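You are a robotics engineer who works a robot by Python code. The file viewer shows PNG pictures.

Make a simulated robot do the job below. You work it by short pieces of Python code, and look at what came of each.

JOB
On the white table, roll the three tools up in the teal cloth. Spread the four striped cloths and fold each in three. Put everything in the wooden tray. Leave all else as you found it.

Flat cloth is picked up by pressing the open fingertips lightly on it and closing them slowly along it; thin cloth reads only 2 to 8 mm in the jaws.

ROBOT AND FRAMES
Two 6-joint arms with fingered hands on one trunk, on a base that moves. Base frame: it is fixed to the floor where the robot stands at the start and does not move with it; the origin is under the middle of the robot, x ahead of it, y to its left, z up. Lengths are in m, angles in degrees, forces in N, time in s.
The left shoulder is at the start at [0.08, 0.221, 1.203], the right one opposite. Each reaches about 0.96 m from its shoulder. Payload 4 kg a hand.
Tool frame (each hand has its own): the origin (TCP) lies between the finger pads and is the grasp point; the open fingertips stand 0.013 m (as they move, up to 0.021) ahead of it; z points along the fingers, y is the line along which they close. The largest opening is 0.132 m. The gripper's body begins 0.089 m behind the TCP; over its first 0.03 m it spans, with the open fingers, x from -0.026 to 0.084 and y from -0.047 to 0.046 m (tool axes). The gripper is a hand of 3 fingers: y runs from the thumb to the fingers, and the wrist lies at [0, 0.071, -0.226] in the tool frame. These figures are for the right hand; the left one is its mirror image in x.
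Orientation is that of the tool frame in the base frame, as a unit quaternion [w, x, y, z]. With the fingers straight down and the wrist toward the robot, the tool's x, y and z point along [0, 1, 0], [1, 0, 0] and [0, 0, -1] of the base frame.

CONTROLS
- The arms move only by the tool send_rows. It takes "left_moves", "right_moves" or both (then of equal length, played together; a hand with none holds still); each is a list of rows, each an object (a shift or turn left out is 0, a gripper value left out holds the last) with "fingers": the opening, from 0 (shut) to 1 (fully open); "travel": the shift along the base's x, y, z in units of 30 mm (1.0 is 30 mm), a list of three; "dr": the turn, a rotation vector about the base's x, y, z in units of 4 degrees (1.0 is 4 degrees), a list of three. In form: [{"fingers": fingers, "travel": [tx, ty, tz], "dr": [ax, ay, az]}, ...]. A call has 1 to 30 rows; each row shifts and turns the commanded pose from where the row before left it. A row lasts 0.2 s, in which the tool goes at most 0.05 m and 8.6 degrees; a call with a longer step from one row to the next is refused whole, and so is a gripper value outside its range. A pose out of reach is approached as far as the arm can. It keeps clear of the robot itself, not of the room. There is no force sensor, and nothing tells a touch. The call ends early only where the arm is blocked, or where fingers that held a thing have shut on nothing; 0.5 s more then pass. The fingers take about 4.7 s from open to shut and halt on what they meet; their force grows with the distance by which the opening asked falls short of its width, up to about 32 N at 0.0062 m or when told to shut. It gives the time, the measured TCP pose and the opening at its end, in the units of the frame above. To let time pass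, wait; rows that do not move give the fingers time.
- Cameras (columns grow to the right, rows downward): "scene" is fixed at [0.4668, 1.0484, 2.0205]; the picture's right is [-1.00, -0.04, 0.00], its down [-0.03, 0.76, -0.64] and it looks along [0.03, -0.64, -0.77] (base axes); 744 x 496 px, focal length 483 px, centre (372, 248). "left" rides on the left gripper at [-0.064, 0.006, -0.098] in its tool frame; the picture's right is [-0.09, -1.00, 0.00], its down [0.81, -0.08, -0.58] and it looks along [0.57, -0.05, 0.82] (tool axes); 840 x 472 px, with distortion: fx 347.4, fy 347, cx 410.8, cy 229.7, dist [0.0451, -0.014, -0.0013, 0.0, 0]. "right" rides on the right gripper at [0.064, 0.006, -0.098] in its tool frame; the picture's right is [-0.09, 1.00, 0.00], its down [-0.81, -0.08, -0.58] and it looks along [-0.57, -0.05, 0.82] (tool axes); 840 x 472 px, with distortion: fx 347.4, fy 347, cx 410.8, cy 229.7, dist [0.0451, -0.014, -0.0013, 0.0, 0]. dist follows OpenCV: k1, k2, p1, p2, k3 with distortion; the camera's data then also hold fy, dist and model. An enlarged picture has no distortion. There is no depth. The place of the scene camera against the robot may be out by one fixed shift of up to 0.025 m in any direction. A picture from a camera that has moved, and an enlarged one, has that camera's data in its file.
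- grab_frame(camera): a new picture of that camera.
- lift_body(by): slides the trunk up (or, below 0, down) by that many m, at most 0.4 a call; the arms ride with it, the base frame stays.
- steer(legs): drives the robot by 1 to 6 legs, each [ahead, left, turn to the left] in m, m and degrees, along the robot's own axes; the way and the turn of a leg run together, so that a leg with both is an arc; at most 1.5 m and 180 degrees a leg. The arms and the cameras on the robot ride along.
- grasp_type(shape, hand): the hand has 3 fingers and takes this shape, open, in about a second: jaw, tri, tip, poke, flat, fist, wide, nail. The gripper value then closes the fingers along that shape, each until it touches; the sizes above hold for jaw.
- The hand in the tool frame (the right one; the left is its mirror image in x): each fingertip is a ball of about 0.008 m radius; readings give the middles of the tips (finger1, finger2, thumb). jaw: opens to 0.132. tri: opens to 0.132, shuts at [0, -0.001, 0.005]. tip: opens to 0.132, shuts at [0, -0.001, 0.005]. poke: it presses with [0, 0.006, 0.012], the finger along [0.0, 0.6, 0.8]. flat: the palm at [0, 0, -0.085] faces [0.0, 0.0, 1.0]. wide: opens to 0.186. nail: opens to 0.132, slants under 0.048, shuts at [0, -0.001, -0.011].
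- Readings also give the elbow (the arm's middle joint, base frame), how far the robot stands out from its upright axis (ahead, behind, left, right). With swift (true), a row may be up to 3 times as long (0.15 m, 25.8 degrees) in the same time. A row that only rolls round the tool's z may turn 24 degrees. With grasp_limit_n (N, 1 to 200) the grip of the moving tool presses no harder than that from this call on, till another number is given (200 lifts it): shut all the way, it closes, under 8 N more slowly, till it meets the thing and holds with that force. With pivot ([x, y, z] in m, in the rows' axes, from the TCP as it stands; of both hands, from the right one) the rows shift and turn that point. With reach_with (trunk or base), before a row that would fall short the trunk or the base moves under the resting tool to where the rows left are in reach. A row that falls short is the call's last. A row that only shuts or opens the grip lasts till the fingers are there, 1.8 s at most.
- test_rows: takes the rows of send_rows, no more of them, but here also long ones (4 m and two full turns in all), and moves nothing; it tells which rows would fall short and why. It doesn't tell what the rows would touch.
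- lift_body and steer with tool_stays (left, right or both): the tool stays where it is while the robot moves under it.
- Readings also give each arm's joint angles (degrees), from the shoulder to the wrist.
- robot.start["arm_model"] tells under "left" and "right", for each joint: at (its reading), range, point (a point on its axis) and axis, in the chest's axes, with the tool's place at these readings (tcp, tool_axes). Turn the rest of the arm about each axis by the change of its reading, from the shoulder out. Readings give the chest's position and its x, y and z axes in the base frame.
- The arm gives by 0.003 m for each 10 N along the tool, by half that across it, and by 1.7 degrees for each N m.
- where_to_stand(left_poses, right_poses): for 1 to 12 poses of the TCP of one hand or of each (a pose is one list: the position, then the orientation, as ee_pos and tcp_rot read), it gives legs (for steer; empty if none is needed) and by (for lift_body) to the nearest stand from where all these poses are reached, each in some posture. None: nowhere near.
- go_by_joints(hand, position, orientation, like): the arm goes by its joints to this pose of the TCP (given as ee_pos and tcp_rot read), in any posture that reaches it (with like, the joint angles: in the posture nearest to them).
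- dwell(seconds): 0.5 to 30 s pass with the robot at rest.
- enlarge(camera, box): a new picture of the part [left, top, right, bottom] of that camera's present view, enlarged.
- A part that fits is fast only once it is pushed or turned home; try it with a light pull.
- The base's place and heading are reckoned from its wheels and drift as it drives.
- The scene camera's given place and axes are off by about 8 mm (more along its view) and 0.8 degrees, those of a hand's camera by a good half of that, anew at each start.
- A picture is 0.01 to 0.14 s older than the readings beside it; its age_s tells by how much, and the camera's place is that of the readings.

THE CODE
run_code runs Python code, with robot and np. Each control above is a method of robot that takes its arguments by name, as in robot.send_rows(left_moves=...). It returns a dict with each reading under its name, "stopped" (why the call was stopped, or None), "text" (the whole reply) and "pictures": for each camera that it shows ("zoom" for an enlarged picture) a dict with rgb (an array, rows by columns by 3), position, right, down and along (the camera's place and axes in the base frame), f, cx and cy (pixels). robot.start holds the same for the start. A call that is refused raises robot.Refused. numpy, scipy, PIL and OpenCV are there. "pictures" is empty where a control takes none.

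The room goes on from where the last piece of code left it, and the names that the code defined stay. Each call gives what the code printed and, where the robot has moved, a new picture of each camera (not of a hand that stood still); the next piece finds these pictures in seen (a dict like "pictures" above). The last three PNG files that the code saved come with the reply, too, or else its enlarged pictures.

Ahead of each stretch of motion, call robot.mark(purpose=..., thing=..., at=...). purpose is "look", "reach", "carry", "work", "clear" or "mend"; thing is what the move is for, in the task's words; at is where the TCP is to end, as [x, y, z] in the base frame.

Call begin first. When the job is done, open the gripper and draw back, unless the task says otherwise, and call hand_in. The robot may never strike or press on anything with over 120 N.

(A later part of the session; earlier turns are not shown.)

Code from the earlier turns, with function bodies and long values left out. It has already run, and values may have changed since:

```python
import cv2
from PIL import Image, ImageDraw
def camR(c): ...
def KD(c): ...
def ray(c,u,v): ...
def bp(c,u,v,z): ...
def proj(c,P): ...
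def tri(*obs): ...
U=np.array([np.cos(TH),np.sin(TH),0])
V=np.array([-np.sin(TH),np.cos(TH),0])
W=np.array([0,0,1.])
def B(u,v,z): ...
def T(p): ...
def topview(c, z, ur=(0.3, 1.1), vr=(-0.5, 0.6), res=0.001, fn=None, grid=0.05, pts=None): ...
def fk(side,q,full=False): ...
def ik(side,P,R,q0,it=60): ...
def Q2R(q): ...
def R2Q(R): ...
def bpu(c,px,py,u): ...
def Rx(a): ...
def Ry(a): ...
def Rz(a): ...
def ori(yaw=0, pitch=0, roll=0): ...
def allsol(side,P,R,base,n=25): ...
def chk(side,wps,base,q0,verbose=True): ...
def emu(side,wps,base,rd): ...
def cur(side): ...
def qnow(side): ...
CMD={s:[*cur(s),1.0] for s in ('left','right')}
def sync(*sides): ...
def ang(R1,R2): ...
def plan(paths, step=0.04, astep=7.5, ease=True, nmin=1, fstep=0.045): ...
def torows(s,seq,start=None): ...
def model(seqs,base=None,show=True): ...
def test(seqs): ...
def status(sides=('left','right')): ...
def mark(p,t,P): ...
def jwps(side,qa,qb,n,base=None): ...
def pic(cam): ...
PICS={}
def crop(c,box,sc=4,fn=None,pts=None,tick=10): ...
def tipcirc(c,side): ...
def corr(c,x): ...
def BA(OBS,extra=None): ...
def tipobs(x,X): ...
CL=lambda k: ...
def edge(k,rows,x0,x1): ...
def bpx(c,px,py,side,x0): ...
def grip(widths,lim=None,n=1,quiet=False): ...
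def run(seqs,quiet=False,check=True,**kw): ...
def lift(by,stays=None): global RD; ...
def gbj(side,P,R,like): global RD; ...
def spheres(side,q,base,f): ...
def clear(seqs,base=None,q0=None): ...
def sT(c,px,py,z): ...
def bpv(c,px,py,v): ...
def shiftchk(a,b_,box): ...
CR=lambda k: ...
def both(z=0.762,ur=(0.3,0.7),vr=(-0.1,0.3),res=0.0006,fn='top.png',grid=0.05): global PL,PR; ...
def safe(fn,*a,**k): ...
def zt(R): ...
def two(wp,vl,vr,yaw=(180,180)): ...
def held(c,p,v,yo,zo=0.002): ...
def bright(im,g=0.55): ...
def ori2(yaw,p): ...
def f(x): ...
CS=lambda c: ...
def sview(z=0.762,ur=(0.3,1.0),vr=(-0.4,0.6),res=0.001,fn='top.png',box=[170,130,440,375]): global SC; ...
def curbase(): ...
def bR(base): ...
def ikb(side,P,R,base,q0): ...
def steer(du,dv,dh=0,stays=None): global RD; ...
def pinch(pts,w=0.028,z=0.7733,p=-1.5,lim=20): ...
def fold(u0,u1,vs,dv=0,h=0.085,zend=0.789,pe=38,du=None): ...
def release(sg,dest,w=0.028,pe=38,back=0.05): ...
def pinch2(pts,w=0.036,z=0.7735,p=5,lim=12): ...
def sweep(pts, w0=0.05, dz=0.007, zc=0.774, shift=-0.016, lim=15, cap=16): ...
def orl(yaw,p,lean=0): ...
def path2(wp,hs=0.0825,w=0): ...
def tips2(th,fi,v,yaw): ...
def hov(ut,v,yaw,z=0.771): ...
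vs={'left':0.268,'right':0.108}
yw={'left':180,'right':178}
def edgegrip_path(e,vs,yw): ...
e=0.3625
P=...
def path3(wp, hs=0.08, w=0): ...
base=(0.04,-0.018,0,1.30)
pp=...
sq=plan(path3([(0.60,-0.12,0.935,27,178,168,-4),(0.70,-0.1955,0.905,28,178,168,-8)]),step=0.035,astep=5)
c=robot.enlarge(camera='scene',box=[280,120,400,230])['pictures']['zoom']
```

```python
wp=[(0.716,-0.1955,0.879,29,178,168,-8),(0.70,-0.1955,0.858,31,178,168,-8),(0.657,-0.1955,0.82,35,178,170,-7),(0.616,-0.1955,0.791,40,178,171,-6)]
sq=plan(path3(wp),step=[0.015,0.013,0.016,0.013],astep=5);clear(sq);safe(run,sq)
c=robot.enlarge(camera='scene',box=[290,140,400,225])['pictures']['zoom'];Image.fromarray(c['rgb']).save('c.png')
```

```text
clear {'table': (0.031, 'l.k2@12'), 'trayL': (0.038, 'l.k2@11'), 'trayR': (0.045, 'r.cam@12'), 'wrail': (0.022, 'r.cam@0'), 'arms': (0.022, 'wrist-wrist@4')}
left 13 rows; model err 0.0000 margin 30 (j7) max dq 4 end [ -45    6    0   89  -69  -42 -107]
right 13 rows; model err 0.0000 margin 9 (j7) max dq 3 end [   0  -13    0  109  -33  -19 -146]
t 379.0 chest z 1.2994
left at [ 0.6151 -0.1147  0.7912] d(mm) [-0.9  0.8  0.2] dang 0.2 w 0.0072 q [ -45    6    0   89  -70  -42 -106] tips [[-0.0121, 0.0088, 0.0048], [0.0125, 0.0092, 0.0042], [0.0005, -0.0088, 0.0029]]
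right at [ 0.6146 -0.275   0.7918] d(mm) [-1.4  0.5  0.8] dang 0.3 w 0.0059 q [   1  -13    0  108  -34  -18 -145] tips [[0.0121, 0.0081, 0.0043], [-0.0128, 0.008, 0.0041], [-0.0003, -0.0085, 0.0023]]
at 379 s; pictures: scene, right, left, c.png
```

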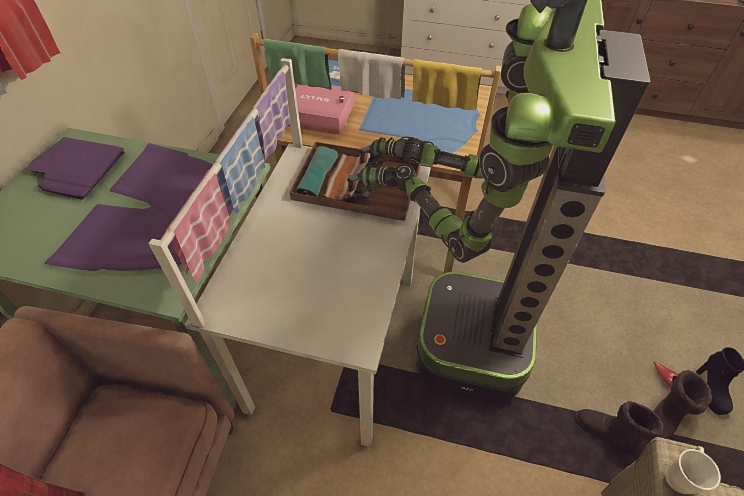

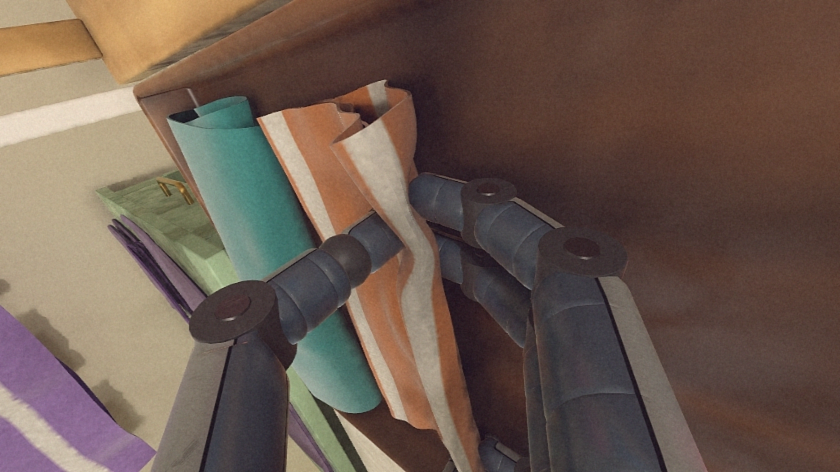

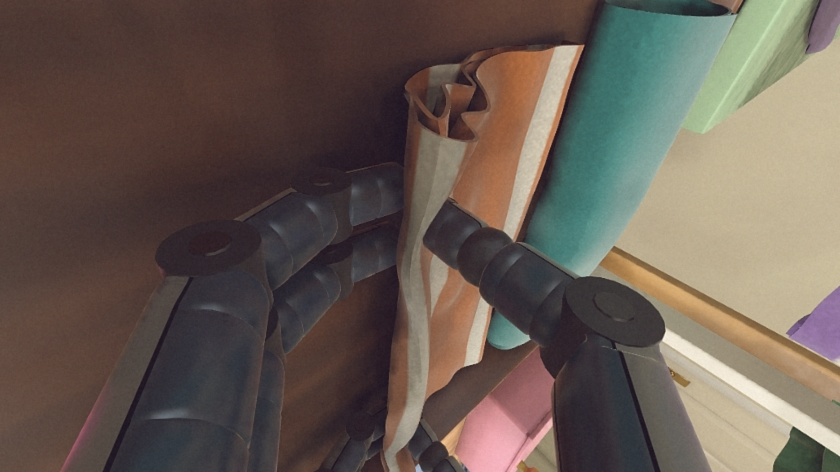

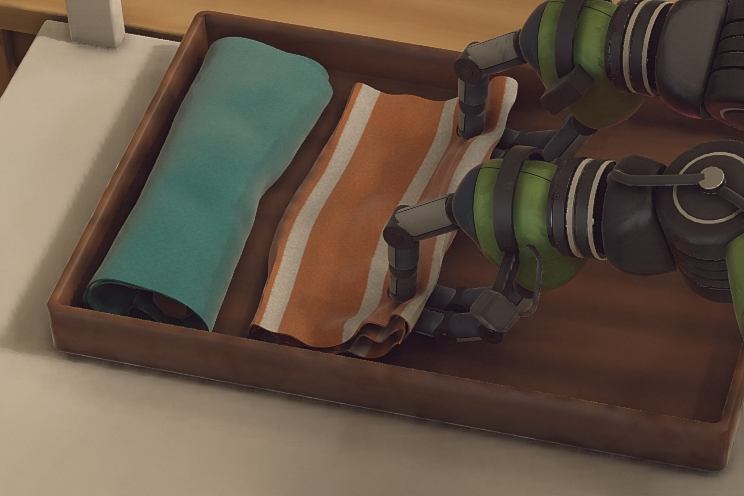

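```python
mark('clear','folded orange striped cloth',(0.56,-0.2755,0.87))
sq=plan(path3([(0.616,-0.1955,0.7935,40,178,171,-6,0.024)]),step=0.01,fstep=0.2);safe(run,sq,quiet=True);safe(grip,{'left':0.024,'right':0.024},quiet=True)
wp=[(0.59,-0.1955,0.794,38,178,170,-6,0.026),(0.562,-0.1955,0.803,33,178,169,-6,0.03),(0.555,-0.1955,0.84,24,178,167,-5,0.036),(0.60,-0.1955,0.89,18,178,164,-4,0.04)]
sq=plan(path3(wp),step=[0.016,0.018,0.022,0.028],astep=5);clear(sq);safe(run,sq)
both(z=0.775,ur=(0.52,0.80),vr=(-0.37,-0.02),res=0.0005)
c=robot.enlarge(camera='scene',box=[290,140,400,225])['pictures']['zoom'];Image.fromarray(c['rgb']).save('c.png')
```

```text
clear {'table': (0.032, 'r.k1@0'), 'trayL': (0.038, 'l.k2@0'), 'trayR': (0.047, 'r.cam@0'), 'wrail': (0.019, 'r.cam@8'), 'arms': (0.02, 'wrist-wrist@8')}
left 9 rows; model err 0.0000 margin 28 (j7) max dq 8 end [ -41   17    0  103  -33  -71 -144]
right 9 rows; model err 0.0001 margin 7 (j7) max dq 11 end [   0    1    0  124  -14  -68 -165]
t 382.9 chest z 1.2995
left at [ 0.5985 -0.1137  0.8898] d(mm) [-1.5  1.8 -0.2] dang 0.3 w 0.0393 q [ -42   16    0  104  -33  -70 -143] tips [[-0.0123, 0.0272, 0.006], [0.0121, 0.028, 0.006], [0.0001, -0.0289, 0.0033]]
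right at [ 0.5988 -0.2743  0.8913] d(mm) [-1.2  1.2  1.3] dang 0.2 w 0.0396 q [   0    0    0  124  -14  -67 -165] tips [[0.0122, 0.0282, 0.0058], [-0.0115, 0.0275, 0.0051], [0.0001, -0.0291, 0.0039]]
at 383 s; pictures: scene, right, left, top.png, c.png
```

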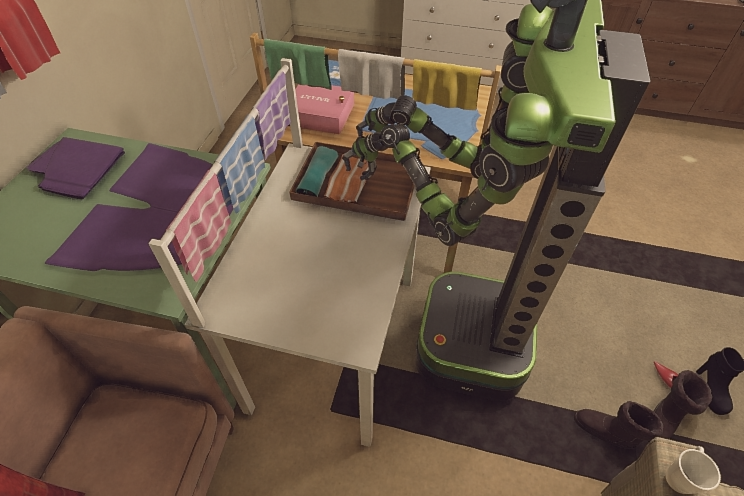

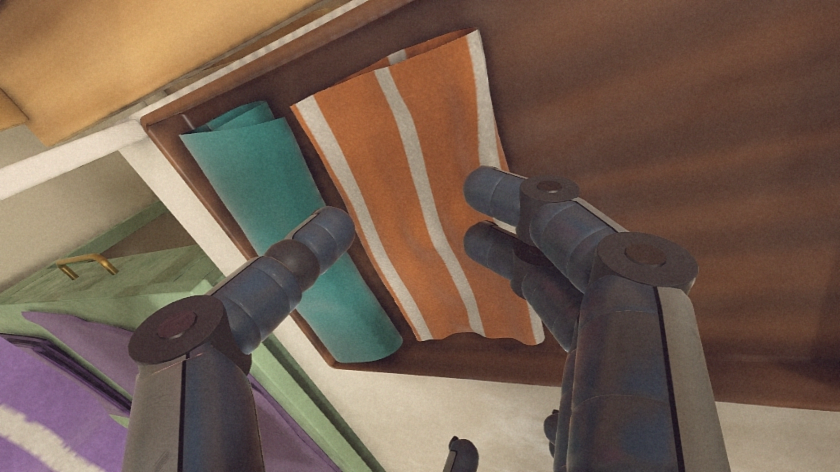

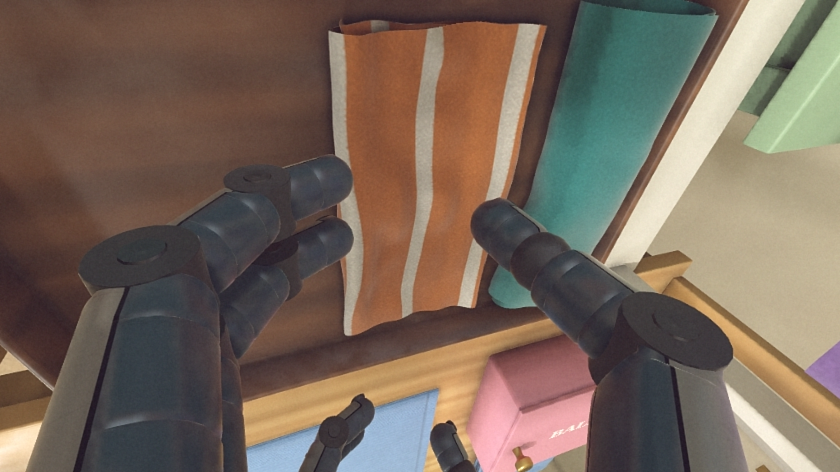

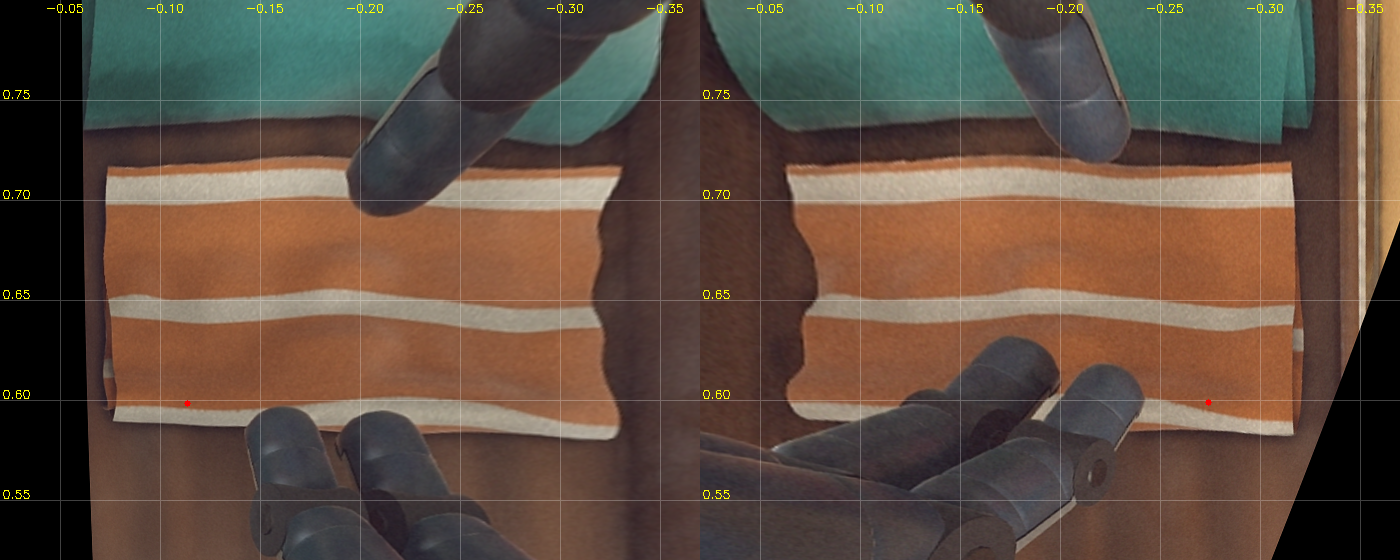

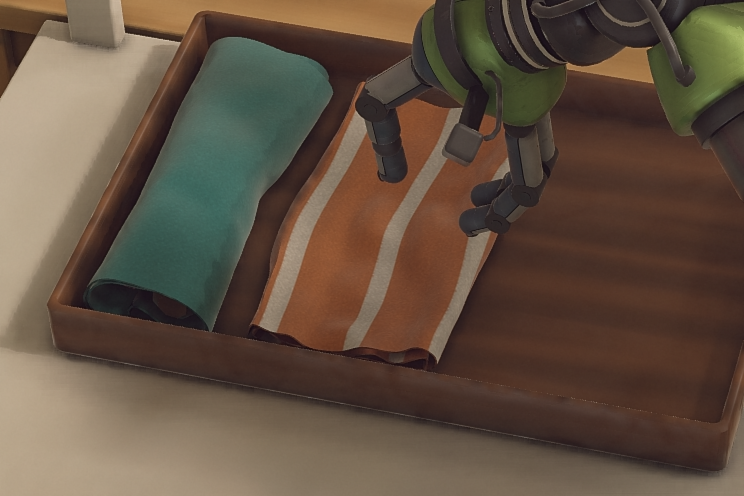

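```python
c=robot.enlarge(camera='scene',box=[320,180,364,210])['pictures']['zoom'];Image.fromarray(np.clip(c['rgb']*1.7,0,255).astype(np.uint8)).save('a.png')
c=robot.enlarge(camera='scene',box=[130,50,330,300])['pictures']['zoom'];Image.fromarray(c['rgb']).save('b.png');ZS=CS(c)
def frontview(c,u,vr,zr,res=0.001,grid=0.05):
    zs=np.arange(zr[1],zr[0],-res);vs=np.arange(vr[1],vr[0],-res);zz,vv=np.meshgrid(zs,vs,indexing='ij')
    P=u*U+vv[...,None]*V+zz[...,None]*W
    q=proj(c,P.reshape(-1,3)).reshape(zz.shape+(2,)).astype(np.float32)
    im=cv2.remap(np.ascontiguousarray(c['rgb']),q[...,0],q[...,1],cv2.INTER_CUBIC);ov=im.copy()
    for z in np.arange(np.ceil(zr[0]/grid)*grid,zr[1],grid):
        y=int(round((zr[1]-z)/res));cv2.line(ov,(0,y),(im.shape[1],y),(255,255,255),1)
    for v in np.arange(np.ceil(vr[0]/grid)*grid,vr[1],grid):
        x=int(round((vr[1]-v)/res));cv2.line(ov,(x,0),(x,im.shape[0]),(255,255,255),1)
    im=cv2.addWeighted(im,0.75,ov,0.25,0)
    for z in np.arange(np.ceil(zr[0]/grid)*grid,zr[1],grid): cv2.putText(im,'%.2f'%z,(2,int(round((zr[1]-z)/res))-2),0,0.4,(255,255,0),1)
    for v in np.arange(np.ceil(vr[0]/grid)*grid,vr[1],grid): cv2.putText(im,'%.2f'%v,(int(round((vr[1]-v)/res))-15,12),0,0.4,(255,255,0),1)
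    return im
Image.fromarray(np.vstack([frontview(ZS,0.908,(-0.4,0.6),(0.83,1.16)),frontview(CL('railL'),0.908,(-0.4,0.6),(0.83,1.16)),frontview(CR('railR'),0.908,(-0.4,0.6),(0.83,1.16))])).save('c.png')
```

```text
at 383 s; pictures: a.png, b.png, c.png
```

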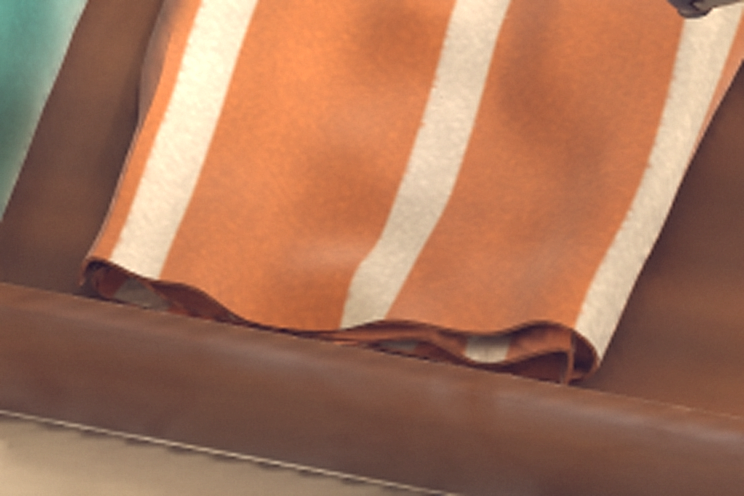

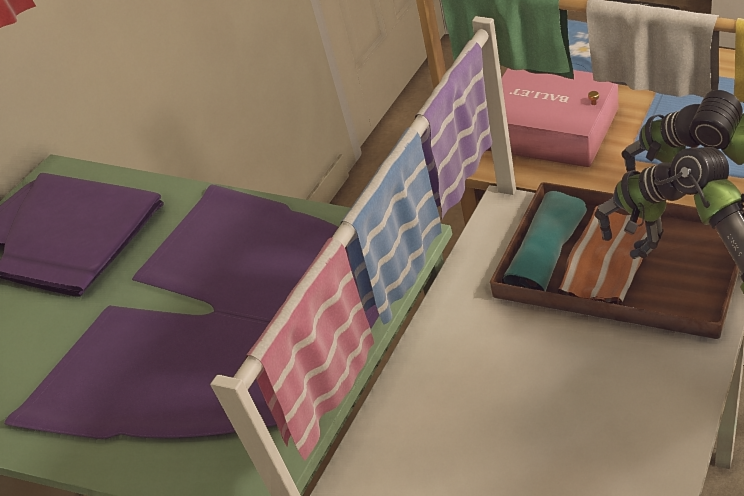

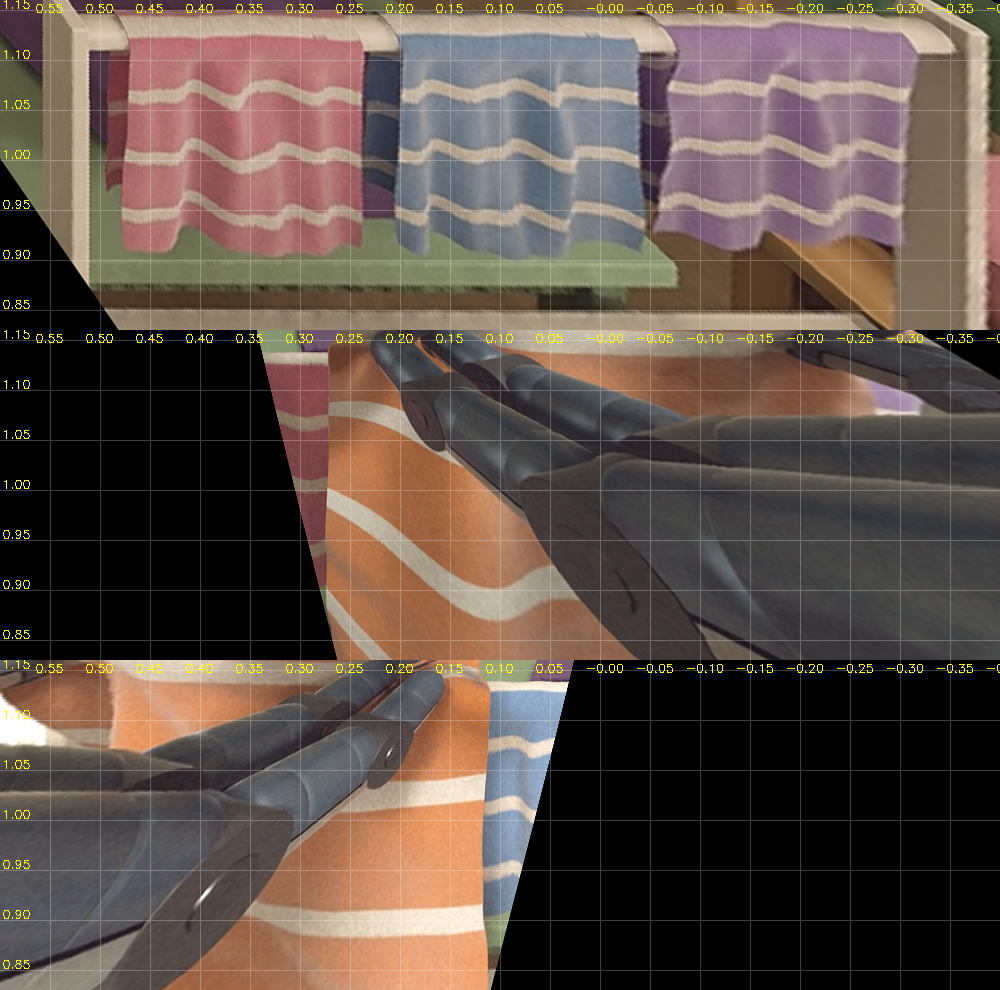

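```python
mark('reach','blue striped cloth on the rail',(0.90,0.0,1.115))
steer(0.05,0.125,0)
wp=[(0.70,0.02,0.95,45,182,170,-2,0.042),(0.775,0.08,1.03,72,183,175,0,0.045)]
sq=plan(path3(wp,0.083),step=0.04,astep=7);clear(sq);safe(run,sq)
PICS['b1L']=pic('left');PICS['b1R']=pic('right')
```

```text
steer None [0.092 0.105 0.109 1.299] 384.9
clear {'arms': (0.022, 'wrist-wrist@0')}
left 9 rows; model err 0.0001 margin 28 (j7) max dq 13 end [-24   6   0 108 -89 -24 -98]
right 9 rows; model err 0.0001 margin 9 (j7) max dq 16 end [-18   4   0 111 -85 -20 -99]
t 388.0 chest z 1.2994
left at [0.7747 0.1633 1.0304] d(mm) [-0.3  0.3  0.4] dang 0.4 w 0.0439 q [-24   6   0 108 -91 -24 -97] tips [[-0.0117, 0.0295, 0.0057], [0.012, 0.0299, 0.005], [-0.0005, -0.0308, 0.0039]]
right at [ 0.775  -0.0024  1.0299] d(mm) [ 0.   0.6 -0.1] dang 0.2 w 0.0445 q [-18   3   0 111 -87 -20 -96] tips [[0.0116, 0.0297, 0.0047], [-0.0125, 0.0307, 0.0053], [-0.0006, -0.0312, 0.0038]]
at 388 s; pictures: scene, right, left
```

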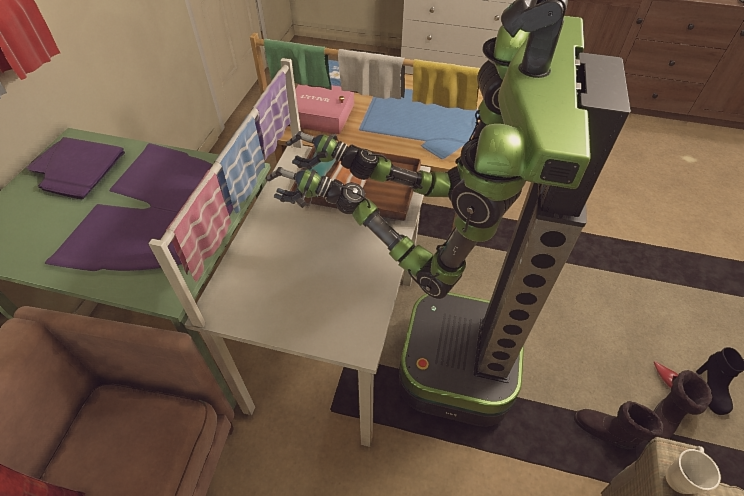

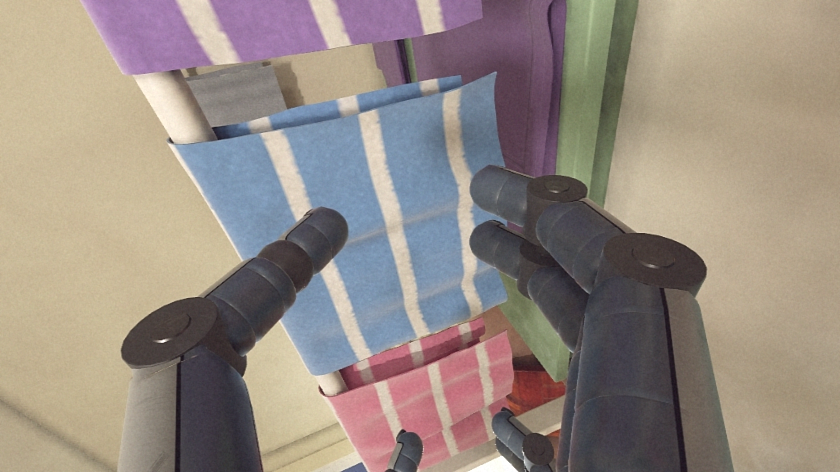

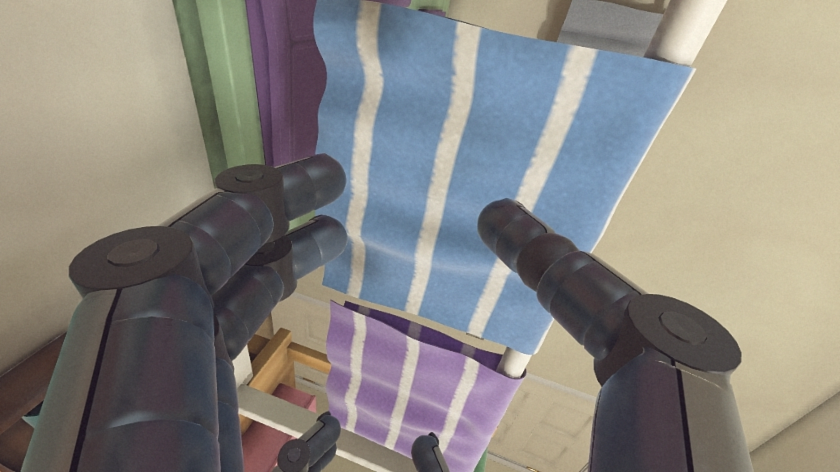

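```python
R_=CR('b1R');L_=CL('b1L');S_=CS(pic('scene'))
def tt(*o):
    p,e=tri(*o);return np.round(T(p),4),e
print('blue top L',tt((L_,694,68),(R_,312,375)))
print('blue top R',tt((R_,168,140),(L_,533,353)))
print('blue hem R',tt((R_,496,72),(L_,324,286)))
print('purple top L',tt((R_,124,74),(L_,523,378)))
print('purple hem L',tt((R_,481,20),(L_,330,300)))
for u in (0.93,0.94,0.95): print(u,'blue backhem R',bpu(R_,461,75,u),'pink back R',bpu(R_,483,317,u),'pink front',bpu(R_,508,331,u-0.028),'purple back L',bpu(L_,345,301,u),'purple front',bpu(L_,330,300,u-0.028))
for c,pts in ((R_,[(133,76),(168,135),(181,70),(213,135)]),(L_,[(727,0),(694,62),(672,0),(646,56)])):
    for p in pts:
        o,d=ray(c,*p);o=T(o);d=T(d);print(p,np.round(o,4),'slope %.4f'%(d[2]/d[0]),'z at u=.92/.93: %.4f %.4f'%(o[2]+(0.92-o[0])*d[2]/d[0],o[2]+(0.93-o[0])*d[2]/d[0]))
a=robot.enlarge(camera='right',box=[100,30,280,180])['pictures']['zoom'];Image.fromarray(a['rgb']).save('a.png');ZA=CR(a)
b=robot.enlarge(camera='left',box=[460,310,580,400])['pictures']['zoom'];Image.fromarray(b['rgb']).save('b.png');ZB=CL(b)
c=robot.enlarge(camera='right',box=[270,290,540,420])['pictures']['zoom'];Image.fromarray(c['rgb']).save('c.png');ZC=CR(c)
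```

```text
blue top L (array([0.9042, 0.2114, 1.1276]), [0.0011, 0.0011])
blue top R (array([ 0.9082, -0.0227,  1.1293]), [0.0001, 0.0001])
blue hem R (array([ 0.8945, -0.0155,  0.9289]), [0.001, 0.001])
purple top L (array([ 0.9074, -0.0582,  1.1311]), [0.0005, 0.0005])
purple hem L (array([ 0.9059, -0.0446,  0.9306]), [0.0002, 0.0002])
0.93 blue backhem R [ 0.93   -0.0109  0.9367] pink back R [0.93   0.2581 0.9361] pink front [0.902  0.2602 0.9202] purple back L [ 0.93   -0.0671  0.9358] purple front [ 0.902  -0.04    0.9325]
0.94 blue backhem R [ 0.94   -0.0085  0.9323] pink back R [0.94   0.271  0.9317] pink front [0.912  0.2749 0.9145] purple back L [ 0.94   -0.079   0.9311] purple front [ 0.912  -0.0521  0.9271]
0.95 blue backhem R [ 0.95   -0.0061  0.9279] pink back R [0.95   0.284  0.9273] pink front [0.922  0.2896 0.9089] purple back L [ 0.95   -0.0908  0.9264] purple front [ 0.922  -0.0642  0.9216]
(133, 76) [ 0.6758 -0.0717  1.0477] slope 0.3439 z at u=.92/.93: 1.1317 1.1351
(168, 135) [ 0.6758 -0.0717  1.0477] slope 0.3459 z at u=.92/.93: 1.1321 1.1356
(181, 70) [ 0.6758 -0.0717  1.0477] slope 0.2476 z at u=.92/.93: 1.1081 1.1106
(213, 135) [ 0.6758 -0.0717  1.0477] slope 0.2528 z at u=.92/.93: 1.1094 1.1119
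(727, 0) [0.681  0.2274 1.0525] slope 0.3330 z at u=.92/.93: 1.1320 1.1354
(694, 62) [0.681  0.2274 1.0525] slope 0.3359 z at u=.92/.93: 1.1327 1.1361
(672, 0) [0.681  0.2274 1.0525] slope 0.2390 z at u=.92/.93: 1.1096 1.1120
(646, 56) [0.681  0.2274 1.0525] slope 0.2411 z at u=.92/.93: 1.1101 1.1125
at 388 s; pictures: a.png, b.png, c.png
```

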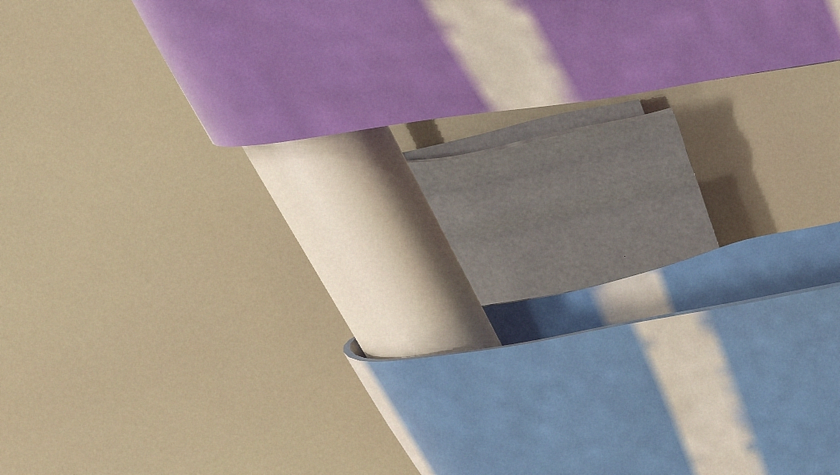

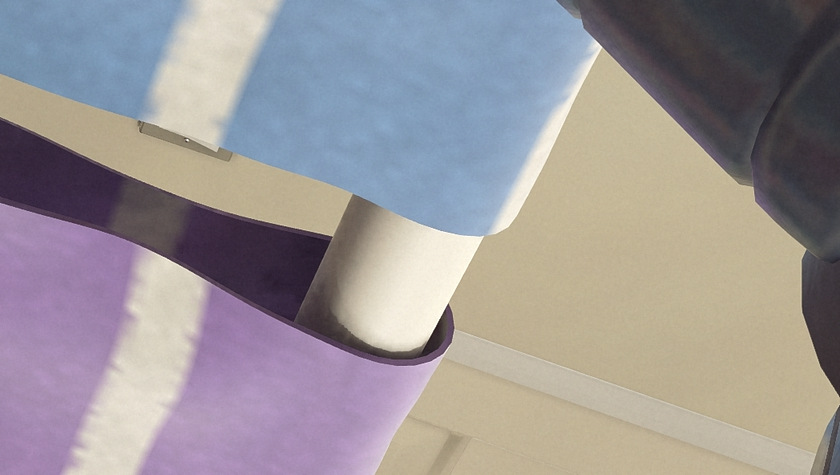

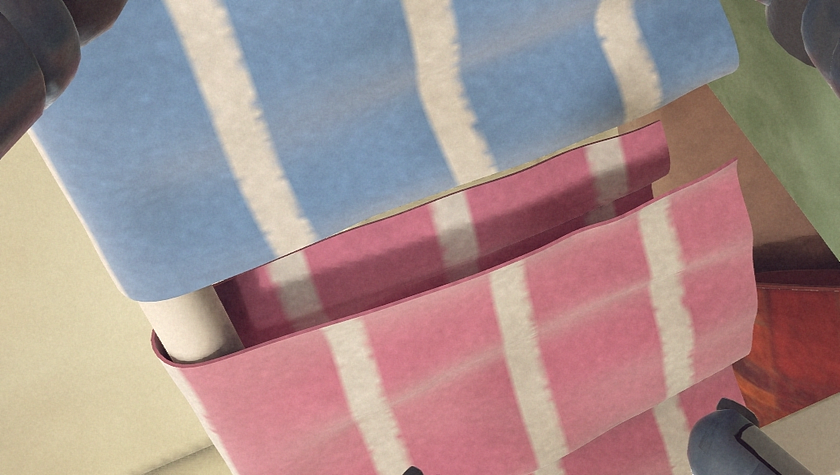

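```python
print(tt((ZA,214,144),(ZB,453,322)),tt((ZA,344,345),(ZB,517,219)))
RU,RZ=0.912,1.1175
base=curbase();vb=0.094
for p in (105,115,122):
    d=np.array([np.sin(np.radians(p)),-np.cos(np.radians(p))])
    tc=np.array([RU,RZ])-0.0065*d
    wp=[(0.775,0.08,1.03,72,183,175,0),(*[tc[0]-0.05*d[0]],vb,tc[1]-0.05*d[1],p,180,180,0),(tc[0],vb,tc[1],p,180,180,0),(tc[0]-0.03*d[0],vb,tc[1]-0.03*d[1],p,180,180,0),(0.80,vb+0.02,1.14,80,182,177,0),(0.72,vb+0.03,1.08,55,184,174,0)]
    pp=path3(wp,0.082)
    for s in pp: print(p,s);chk(s,[x[:2] for x in pp[s]],base,qnow(s))
```

```text
(array([ 0.9158, -0.0578,  1.1341]), [0.0001, 0.0001]) (array([ 0.912 , -0.0223,  1.1325]), [0.0012, 0.0012])
105 left
   [0.775 0.162 1.03 ] [-25   6   0 108 -89 -25 -98] err 0.000 elb [0.24 0.29 0.93] wr [0.54 0.16 1.03]
   [0.857 0.176 1.103] [ -17   21    0   79 -164  -47  -23] err 0.015 elb [0.33 0.28 0.96] wr [0.66 0.18 0.98]
   [0.906 0.176 1.116] [ -16   29    0   68 -164  -49  -21] err 0.023 elb [0.38 0.27 0.98] wr [0.71 0.18 0.99]
   [0.877 0.176 1.108] [ -17   24    0   75 -164  -48  -22] err 0.018 elb [0.35 0.27 0.97] wr [0.68 0.18 0.98]
   [0.8   0.196 1.14 ] [ -19   13    0  113  -75  -18 -114] err 0.000 elb [0.28 0.29 0.94] wr [0.57 0.19 1.11]
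   [0.72  0.206 1.08 ] [ -21    8    0  129  -33  -47 -155] err 0.000 elb [0.25 0.3  0.93] wr [0.5  0.2  1.15]
105 right
   [ 0.775 -0.002  1.03 ] [-18   4   0 111 -85 -20 -99] err 0.000 elb [ 0.23 -0.1   0.92] wr [0.54 0.   1.03]
   [0.857 0.012 1.103] [ -14   20    0   81 -164  -46  -20] err 0.025 elb [ 0.33 -0.07  0.95] wr [0.66 0.01 0.98]
   [0.906 0.012 1.116] [ -13   28    0   70 -164  -48  -18] err 0.033 elb [ 0.37 -0.07  0.98] wr [0.71 0.01 0.99]
   [0.877 0.012 1.108] [ -14   23    0   77 -164  -47  -19] err 0.028 elb [ 0.34 -0.07  0.96] wr [0.68 0.01 0.98]
   [0.8   0.032 1.14 ] [ -21   14    0  113  -78  -20 -111] err 0.000 elb [ 0.29 -0.07  0.94] wr [0.57 0.04 1.11]
   [0.72  0.042 1.08 ] [ -27   10    0  127  -42  -49 -147] err 0.000 elb [ 0.26 -0.07  0.93] wr [0.5  0.05 1.15]
115 left
   [0.775 0.162 1.03 ] [-25   6   0 108 -89 -25 -98] err 0.000 elb [0.24 0.29 0.93] wr [0.54 0.16 1.03]
   [0.861 0.176 1.094] [ -16   26    0   64 -164  -66  -18] err 0.051 elb [0.36 0.27 0.97] wr [0.69 0.18 0.93]
   [0.906 0.176 1.115] [ -15   34    0   53 -164  -68  -16] err 0.055 elb [0.4  0.26 1.01] wr [0.73 0.18 0.95]
   [0.879 0.176 1.102] [ -16   29    0   60 -164  -67  -17] err 0.053 elb [0.38 0.27 0.99] wr [0.7  0.18 0.94]
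   [0.8   0.196 1.14 ] [ -19   13    0  113  -75  -18 -114] err 0.025 elb [0.28 0.29 0.94] wr [0.57 0.19 1.11]
   [0.72  0.206 1.08 ] [ -21    8    0  129  -33  -47 -155] err 0.000 elb [0.25 0.3  0.93] wr [0.5  0.2  1.15]
115 right
   [ 0.775 -0.002  1.03 ] [-18   4   0 111 -85 -20 -99] err 0.000 elb [ 0.23 -0.1   0.92] wr [0.54 0.   1.03]
   [0.861 0.012 1.094] [ -14   24    0   66 -164  -65  -15] err 0.058 elb [ 0.35 -0.07  0.97] wr [0.69 0.01 0.93]
   [0.906 0.012 1.115] [ -13   33    0   56 -164  -67  -14] err 0.061 elb [ 0.4  -0.06  1.  ] wr [0.73 0.01 0.95]
   [0.879 0.012 1.102] [ -13   28    0   62 -164  -66  -15] err 0.059 elb [ 0.37 -0.07  0.98] wr [0.7  0.01 0.94]
   [0.8   0.032 1.14 ] [ -21   14    0  113  -78  -20 -111] err 0.030 elb [ 0.29 -0.07  0.94] wr [0.57 0.04 1.11]
   [0.72  0.042 1.08 ] [ -27   10    0  127  -42  -49 -147] err 0.000 elb [ 0.26 -0.07  0.93] wr [0.5  0.05 1.15]
122 left
   [0.775 0.162 1.03 ] [-25   6   0 108 -89 -25 -98] err 0.000 elb [0.24 0.29 0.93] wr [0.54 0.16 1.03]
   [0.864 0.176 1.088] [ -16   32    0   49 -164  -82  -16] err 0.070 elb [0.39 0.26 1.  ] wr [0.71 0.17 0.91]
   [0.906 0.176 1.114] [ -15   41    0   37 -164  -84  -14] err 0.073 elb [0.44 0.26 1.04] wr [0.75 0.17 0.93]
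   [0.881 0.176 1.098] [ -15   35    0   45 -164  -82  -15] err 0.071 elb [0.41 0.26 1.01] wr [0.73 0.17 0.92]
   [0.8   0.196 1.14 ] [ -19   13    0  113  -75  -18 -114] err 0.050 elb [0.28 0.29 0.94] wr [0.57 0.19 1.11]
   [0.72  0.206 1.08 ] [ -21    8    0  129  -33  -47 -155] err 0.000 elb [0.25 0.3  0.93] wr [0.5  0.2  1.15]
122 right
   [ 0.775 -0.002  1.03 ] [-18   4   0 111 -85 -20 -99] err 0.000 elb [ 0.23 -0.1   0.92] wr [0.54 0.   1.03]
   [0.864 0.012 1.088] [ -13   30    0   52 -164  -80  -13] err 0.075 elb [ 0.39 -0.06  0.99] wr [0.71 0.01 0.91]
   [0.906 0.012 1.114] [ -12   39    0   41 -164  -82  -12] err 0.077 elb [ 0.43 -0.06  1.03] wr [0.75 0.01 0.93]
   [0.881 0.012 1.098] [ -13   34    0   48 -164  -81  -13] err 0.076 elb [ 0.4  -0.06  1.  ] wr [0.73 0.01 0.92]
   [0.8   0.032 1.14 ] [ -21   14    0  113  -78  -20 -111] err 0.053 elb [ 0.29 -0.07  0.94] wr [0.57 0.04 1.11]
   [0.72  0.042 1.08 ] [ -27   10    0  127  -42  -49 -147] err 0.000 elb [ 0.26 -0.07  0.93] wr [0.5  0.05 1.15]
at 388 s; pictures: none, as the robot has not moved
```

```python
vb=0.0945;hb=0.079
sq=plan(path3([(0.858,vb,1.108,82,180,180,0,0.04)],hb),step=0.03,astep=6);clear(sq);safe(run,sq)
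PICS['b2L']=pic('left');PICS['b2R']=pic('right')
```

```text
clear {'rail': (0.023, 'l.th@4'), 'arms': (0.036, 'wrist-wrist@0')}
left 5 rows; model err 0.0001 margin 40 (j4) max dq 8 end [ -19   19    0   97 -113  -17  -76]
right 5 rows; model err 0.0001 margin 37 (j4) max dq 9 end [ -16   18    0   99 -114  -15  -74]
t 389.7 chest z 1.2994
left at [0.858  0.1737 1.1085] d(mm) [-0.   0.2  0.5] dang 0.1 w 0.0396 q [ -19   18    0   98 -115  -17  -74] tips [[-0.0114, 0.027, 0.0047], [0.0123, 0.0282, 0.005], [-0.0004, -0.03, 0.0041]]
right at [0.8587 0.0155 1.1074] d(mm) [ 0.7  0.  -0.6] dang 0.1 w 0.0396 q [ -16   17    0   99 -116  -15  -72] tips [[0.012, 0.0283, 0.0063], [-0.0119, 0.0281, 0.0046], [0.0008, -0.0282, 0.003]]
at 390 s; pictures: scene, right, left
```

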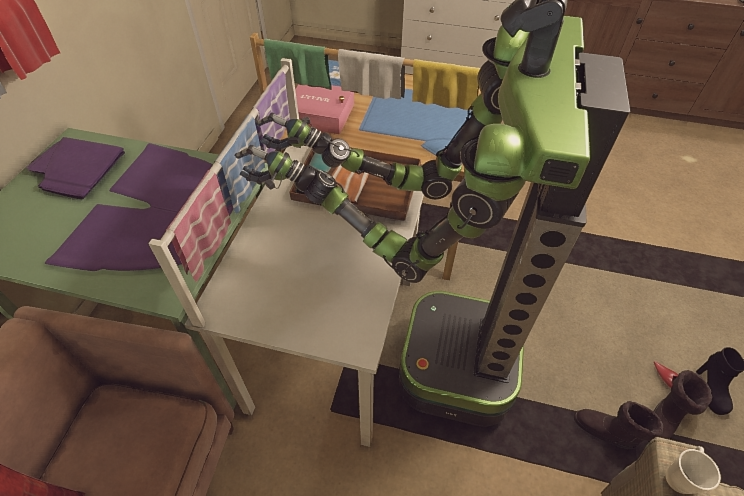

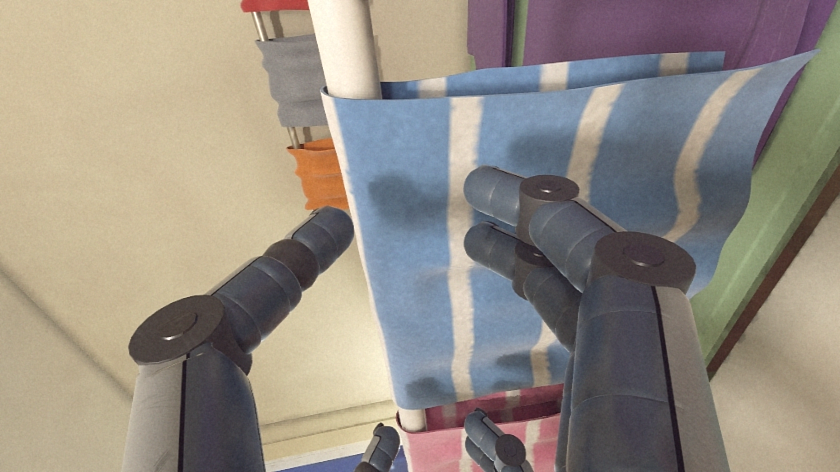

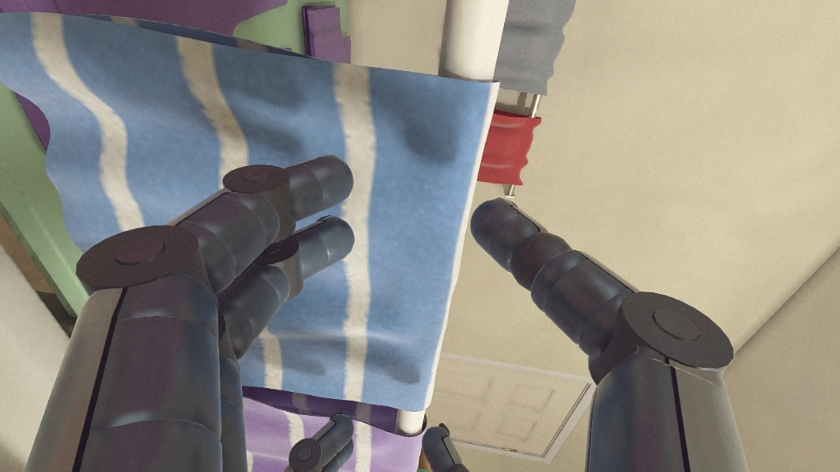

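```python
from scipy.optimize import least_squares
R2=CR('b2R');L2=CL('b2L')
def edge_x(c,y,x0,hw=5):
    im=c['rgb'].astype(float);row=im[y-2:y+3,x0-hw:x0+hw+1].mean(0);g=np.linalg.norm(np.diff(row,axis=0),axis=1);i=g.argmax();lo=max(i-1,0);hi=min(i+2,len(g))
    return x0-hw+0.5+(g[lo:hi]*np.arange(lo,hi)).sum()/g[lo:hi].sum()
obs={'R':[(R_,84,138,1),(R_,120,159,1),(R_,80,186,-1),(R_,112,202,-1),(R2,30,313,1),(R2,70,322,1),(R2,30,371,-1),(R2,70,378,-1)],
     'L':[(L_,12,720,1),(L_,48,701,1),(L_,12,666,-1),(L_,44,651,-1),(L2,25,504,1),(L2,60,497,1),(L2,25,444,-1),(L2,60,440,-1)]}
for k,ob in obs.items():
    rs=[]
    for c,y,x,sg in ob:
        xe=edge_x(c,y,x);o,d=ray(c,xe,y);o=T(o);d=T(d);n=np.array([-d[2],d[0]]);n/=np.linalg.norm(n);rs.append((o[[0,2]],n,sg,round(xe-x,1)))
    f=least_squares(lambda x:[(x[:2]-o)@n+sg*x[2] for o,n,sg,_ in rs],[0.915,1.117,0.011]);print(k,np.round(f.x,4),np.round(f.fun*1000,1),[r[3] for r in rs])
print(tt((R2,322,91),(L2,425,411)),tt((L2,499,83),(R2,396,408)))
print('front hem R',tt((R2,820,49),(R_,496,72)),'back hem R',tt((R2,725,52),(R_,461,75)))
```

```text
R [0.9164 1.1189 0.011 ] [-0.1 -0.1  0.2 -0.1  0.   0.1 -0.  -0.1] [np.float64(-0.5), np.float64(0.5), np.float64(0.3), np.float64(0.5), np.float64(0.9), np.float64(0.9), np.float64(1.2), np.float64(-0.4)]
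L [0.9173 1.1195 0.0111] [ 0.  -0.   0.2 -0.3 -0.  -0.  -0.   0. ] [np.float64(0.4), np.float64(-0.6), np.float64(-2.3), np.float64(-1.5), np.float64(-0.7), np.float64(-1.0), np.float64(-0.8), np.float64(-1.2)]
(array([ 0.9055, -0.0236,  1.1308]), [0.0, 0.0]) (array([0.9049, 0.2113, 1.1307]), [0.0017, 0.0017])
front hem R (array([ 0.8993, -0.0144,  0.9252]), [0.0003, 0.0003]) back hem R (array([ 0.9308, -0.0108,  0.9363]), [0.0001, 0.0001])
at 390 s; pictures: none, as the robot has not moved
```

```python
RU,RZ=0.9168,1.1192
def railpose(th,r,w,v,p=82,yaw=180):
    t=np.array([RU-r*np.sin(np.radians(th)),RZ+r*np.cos(np.radians(th))]);d=np.array([np.cos(np.radians(p)),np.sin(np.radians(p))])
    return tips2(t,t-d*(w+0.017),v,yaw)
def railgrip(vs,yw={'left':180,'right':180}):
    P={s:[railpose(48,0.028,0.036,vs[s],yaw=yw[s]),railpose(38,0.019,0.034,vs[s],yaw=yw[s]),railpose(23,0.019,0.032,vs[s],yaw=yw[s]),railpose(8,0.019,0.028,vs[s],yaw=yw[s]),railpose(-5,0.0195,0.0235,vs[s],yaw=yw[s])] for s in vs}
    return plan(P,step=[0.014,0.005,0.005,0.005,0.005],fstep=0.03)
vs={'left':0.1735,'right':0.0155}
mark('reach','blue striped cloth on the rail',(0.911,0.0155,1.12))
sq=railgrip(vs);safe(run,sq,grasp_limit_n=8)
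safe(grip,{'left':0,'right':0},8)
```

```text
left 9 rows; model err 0.0000 margin 42 (j5) max dq 3 end [ -17   27    0   87 -122  -17  -66]
right 9 rows; model err 0.0000 margin 40 (j5) max dq 3 end [ -14   26    0   89 -123  -15  -63]
t 392.1 chest z 1.2994
left at [0.9066 0.1739 1.1213] d(mm) [-4.6  0.4  2.1] dang 0.1 w 0.0248 q [ -17   26    0   87 -123  -17  -64] tips [[-0.0115, 0.0195, 0.0039], [0.0117, 0.018, 0.0045], [0.0004, -0.0169, 0.0017]]
right at [0.9066 0.0152 1.1207] d(mm) [-4.7 -0.3  1.5] dang 0.4 w 0.0255 q [ -14   25    0   89 -125  -15  -62] tips [[0.0121, 0.0184, 0.004], [-0.0117, 0.0187, 0.0037], [0.0001, -0.0177, 0.0034]]
left 1 rows; model err 0.0001 margin 41 (j5) max dq 1 end [ -17   27    0   86 -123  -17  -64]
right 1 rows; model err 0.0000 margin 39 (j5) max dq 1 end [ -14   26    0   88 -125  -15  -62]
t 392.5 chest z 1.2995
left at [0.9066 0.1739 1.1213] d(mm) [-4.6  0.4  2.1] dang 0.1 w 0.0246 q [ -17   26    0   87 -123  -17  -64] tips [[-0.0121, 0.0182, 0.0037], [0.0117, 0.018, 0.0045], [0.0002, -0.0169, 0.0035]]
right at [0.9066 0.0152 1.1208] d(mm) [-4.7 -0.3  1.6] dang 0.4 w 0.0251 q [ -14   25    0   89 -125  -15  -62] tips [[0.0121, 0.0184, 0.004], [-0.0117, 0.0187, 0.0037], [0.0001, -0.0177, 0.0034]]
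at 393 s; pictures: scene, right, left
```

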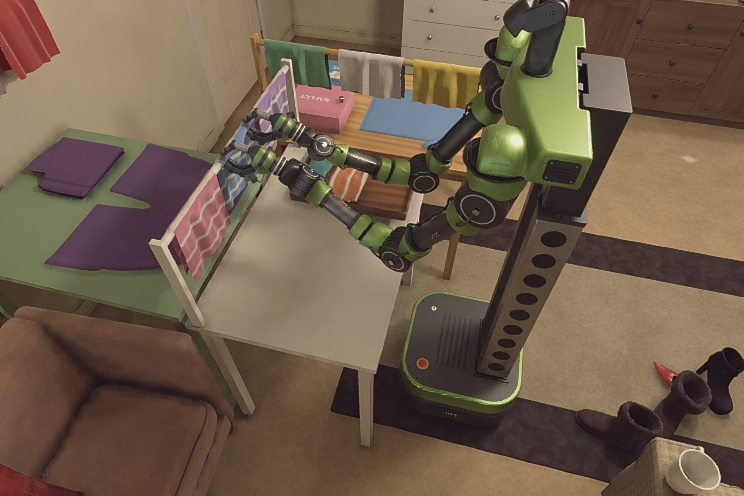

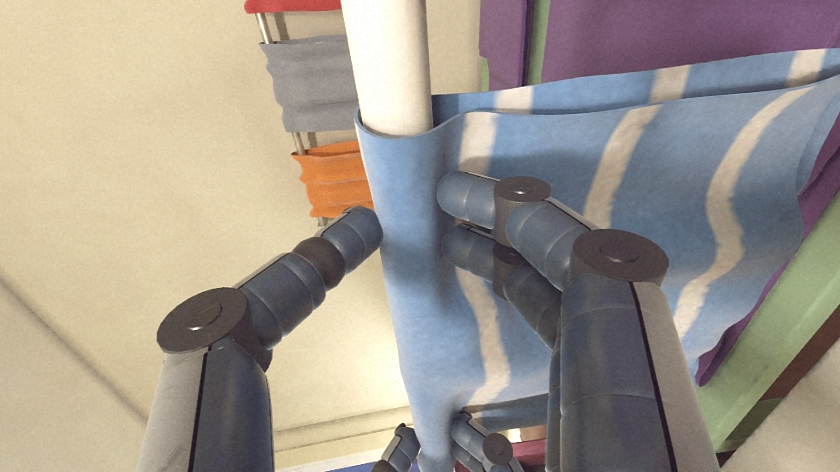

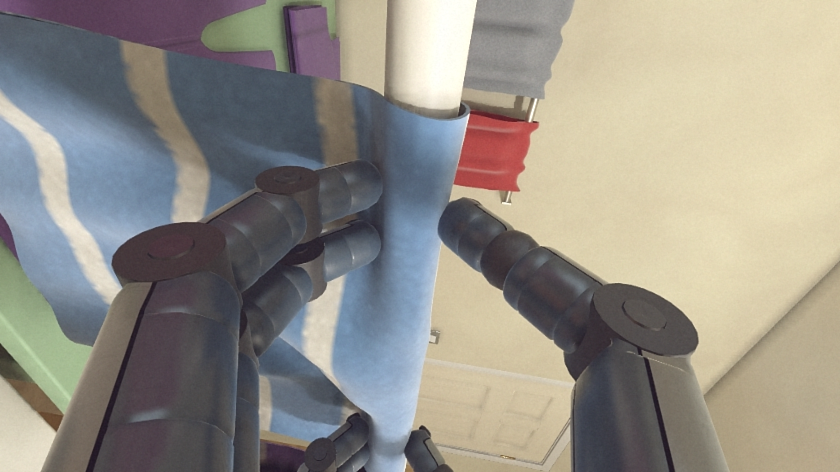

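```python
mark('carry','blue striped cloth off the rail',(0.87,0.0155,1.13))
dz=np.array([np.sin(np.radians(82)),0,-np.cos(np.radians(82))])
def railpull():
    c={s:CMD[s][0].copy() for s in CMD};xs=[0.004,0.008,0.011,0.0135,0.016,0.018,0.020,0.022,0.024,0.027,0.031]
    sq={s:[(c[s]-dz*x+np.array([0,0,0.001]),CMD[s][1],0.0) for x in xs] for s in c}
    if not safe(run,sq,grasp_limit_n=8):
        print('stopped; at',cur('left')[0],cur('right')[0])
railpull()
```

```text
left 11 rows; model err 0.0001 margin 42 (j5) max dq 2 end [ -18   23    0   93 -112  -16  -76]
right 11 rows; model err 0.0001 margin 41 (j5) max dq 2 end [ -15   22    0   95 -112  -14  -75]
t 395.4 chest z 1.2994
left at [0.8813 0.1744 1.125 ] d(mm) [0.8 0.9 0.5] dang 0.2 w 0.0088 q [ -18   22    0   95 -113  -16  -76] tips [[-0.0113, 0.0104, 0.0038], [0.0119, 0.0093, 0.0031], [-0.0003, -0.0068, 0.0017]]
right at [0.8812 0.0156 1.1244] d(mm) [ 0.7  0.1 -0.1] dang 0.2 w 0.0087 q [ -15   21    0   96 -114  -14  -74] tips [[0.0118, 0.0088, 0.0036], [-0.0124, 0.0102, 0.0044], [-0.0001, -0.0088, 0.0009]]
at 395 s; pictures: scene, right, left
```

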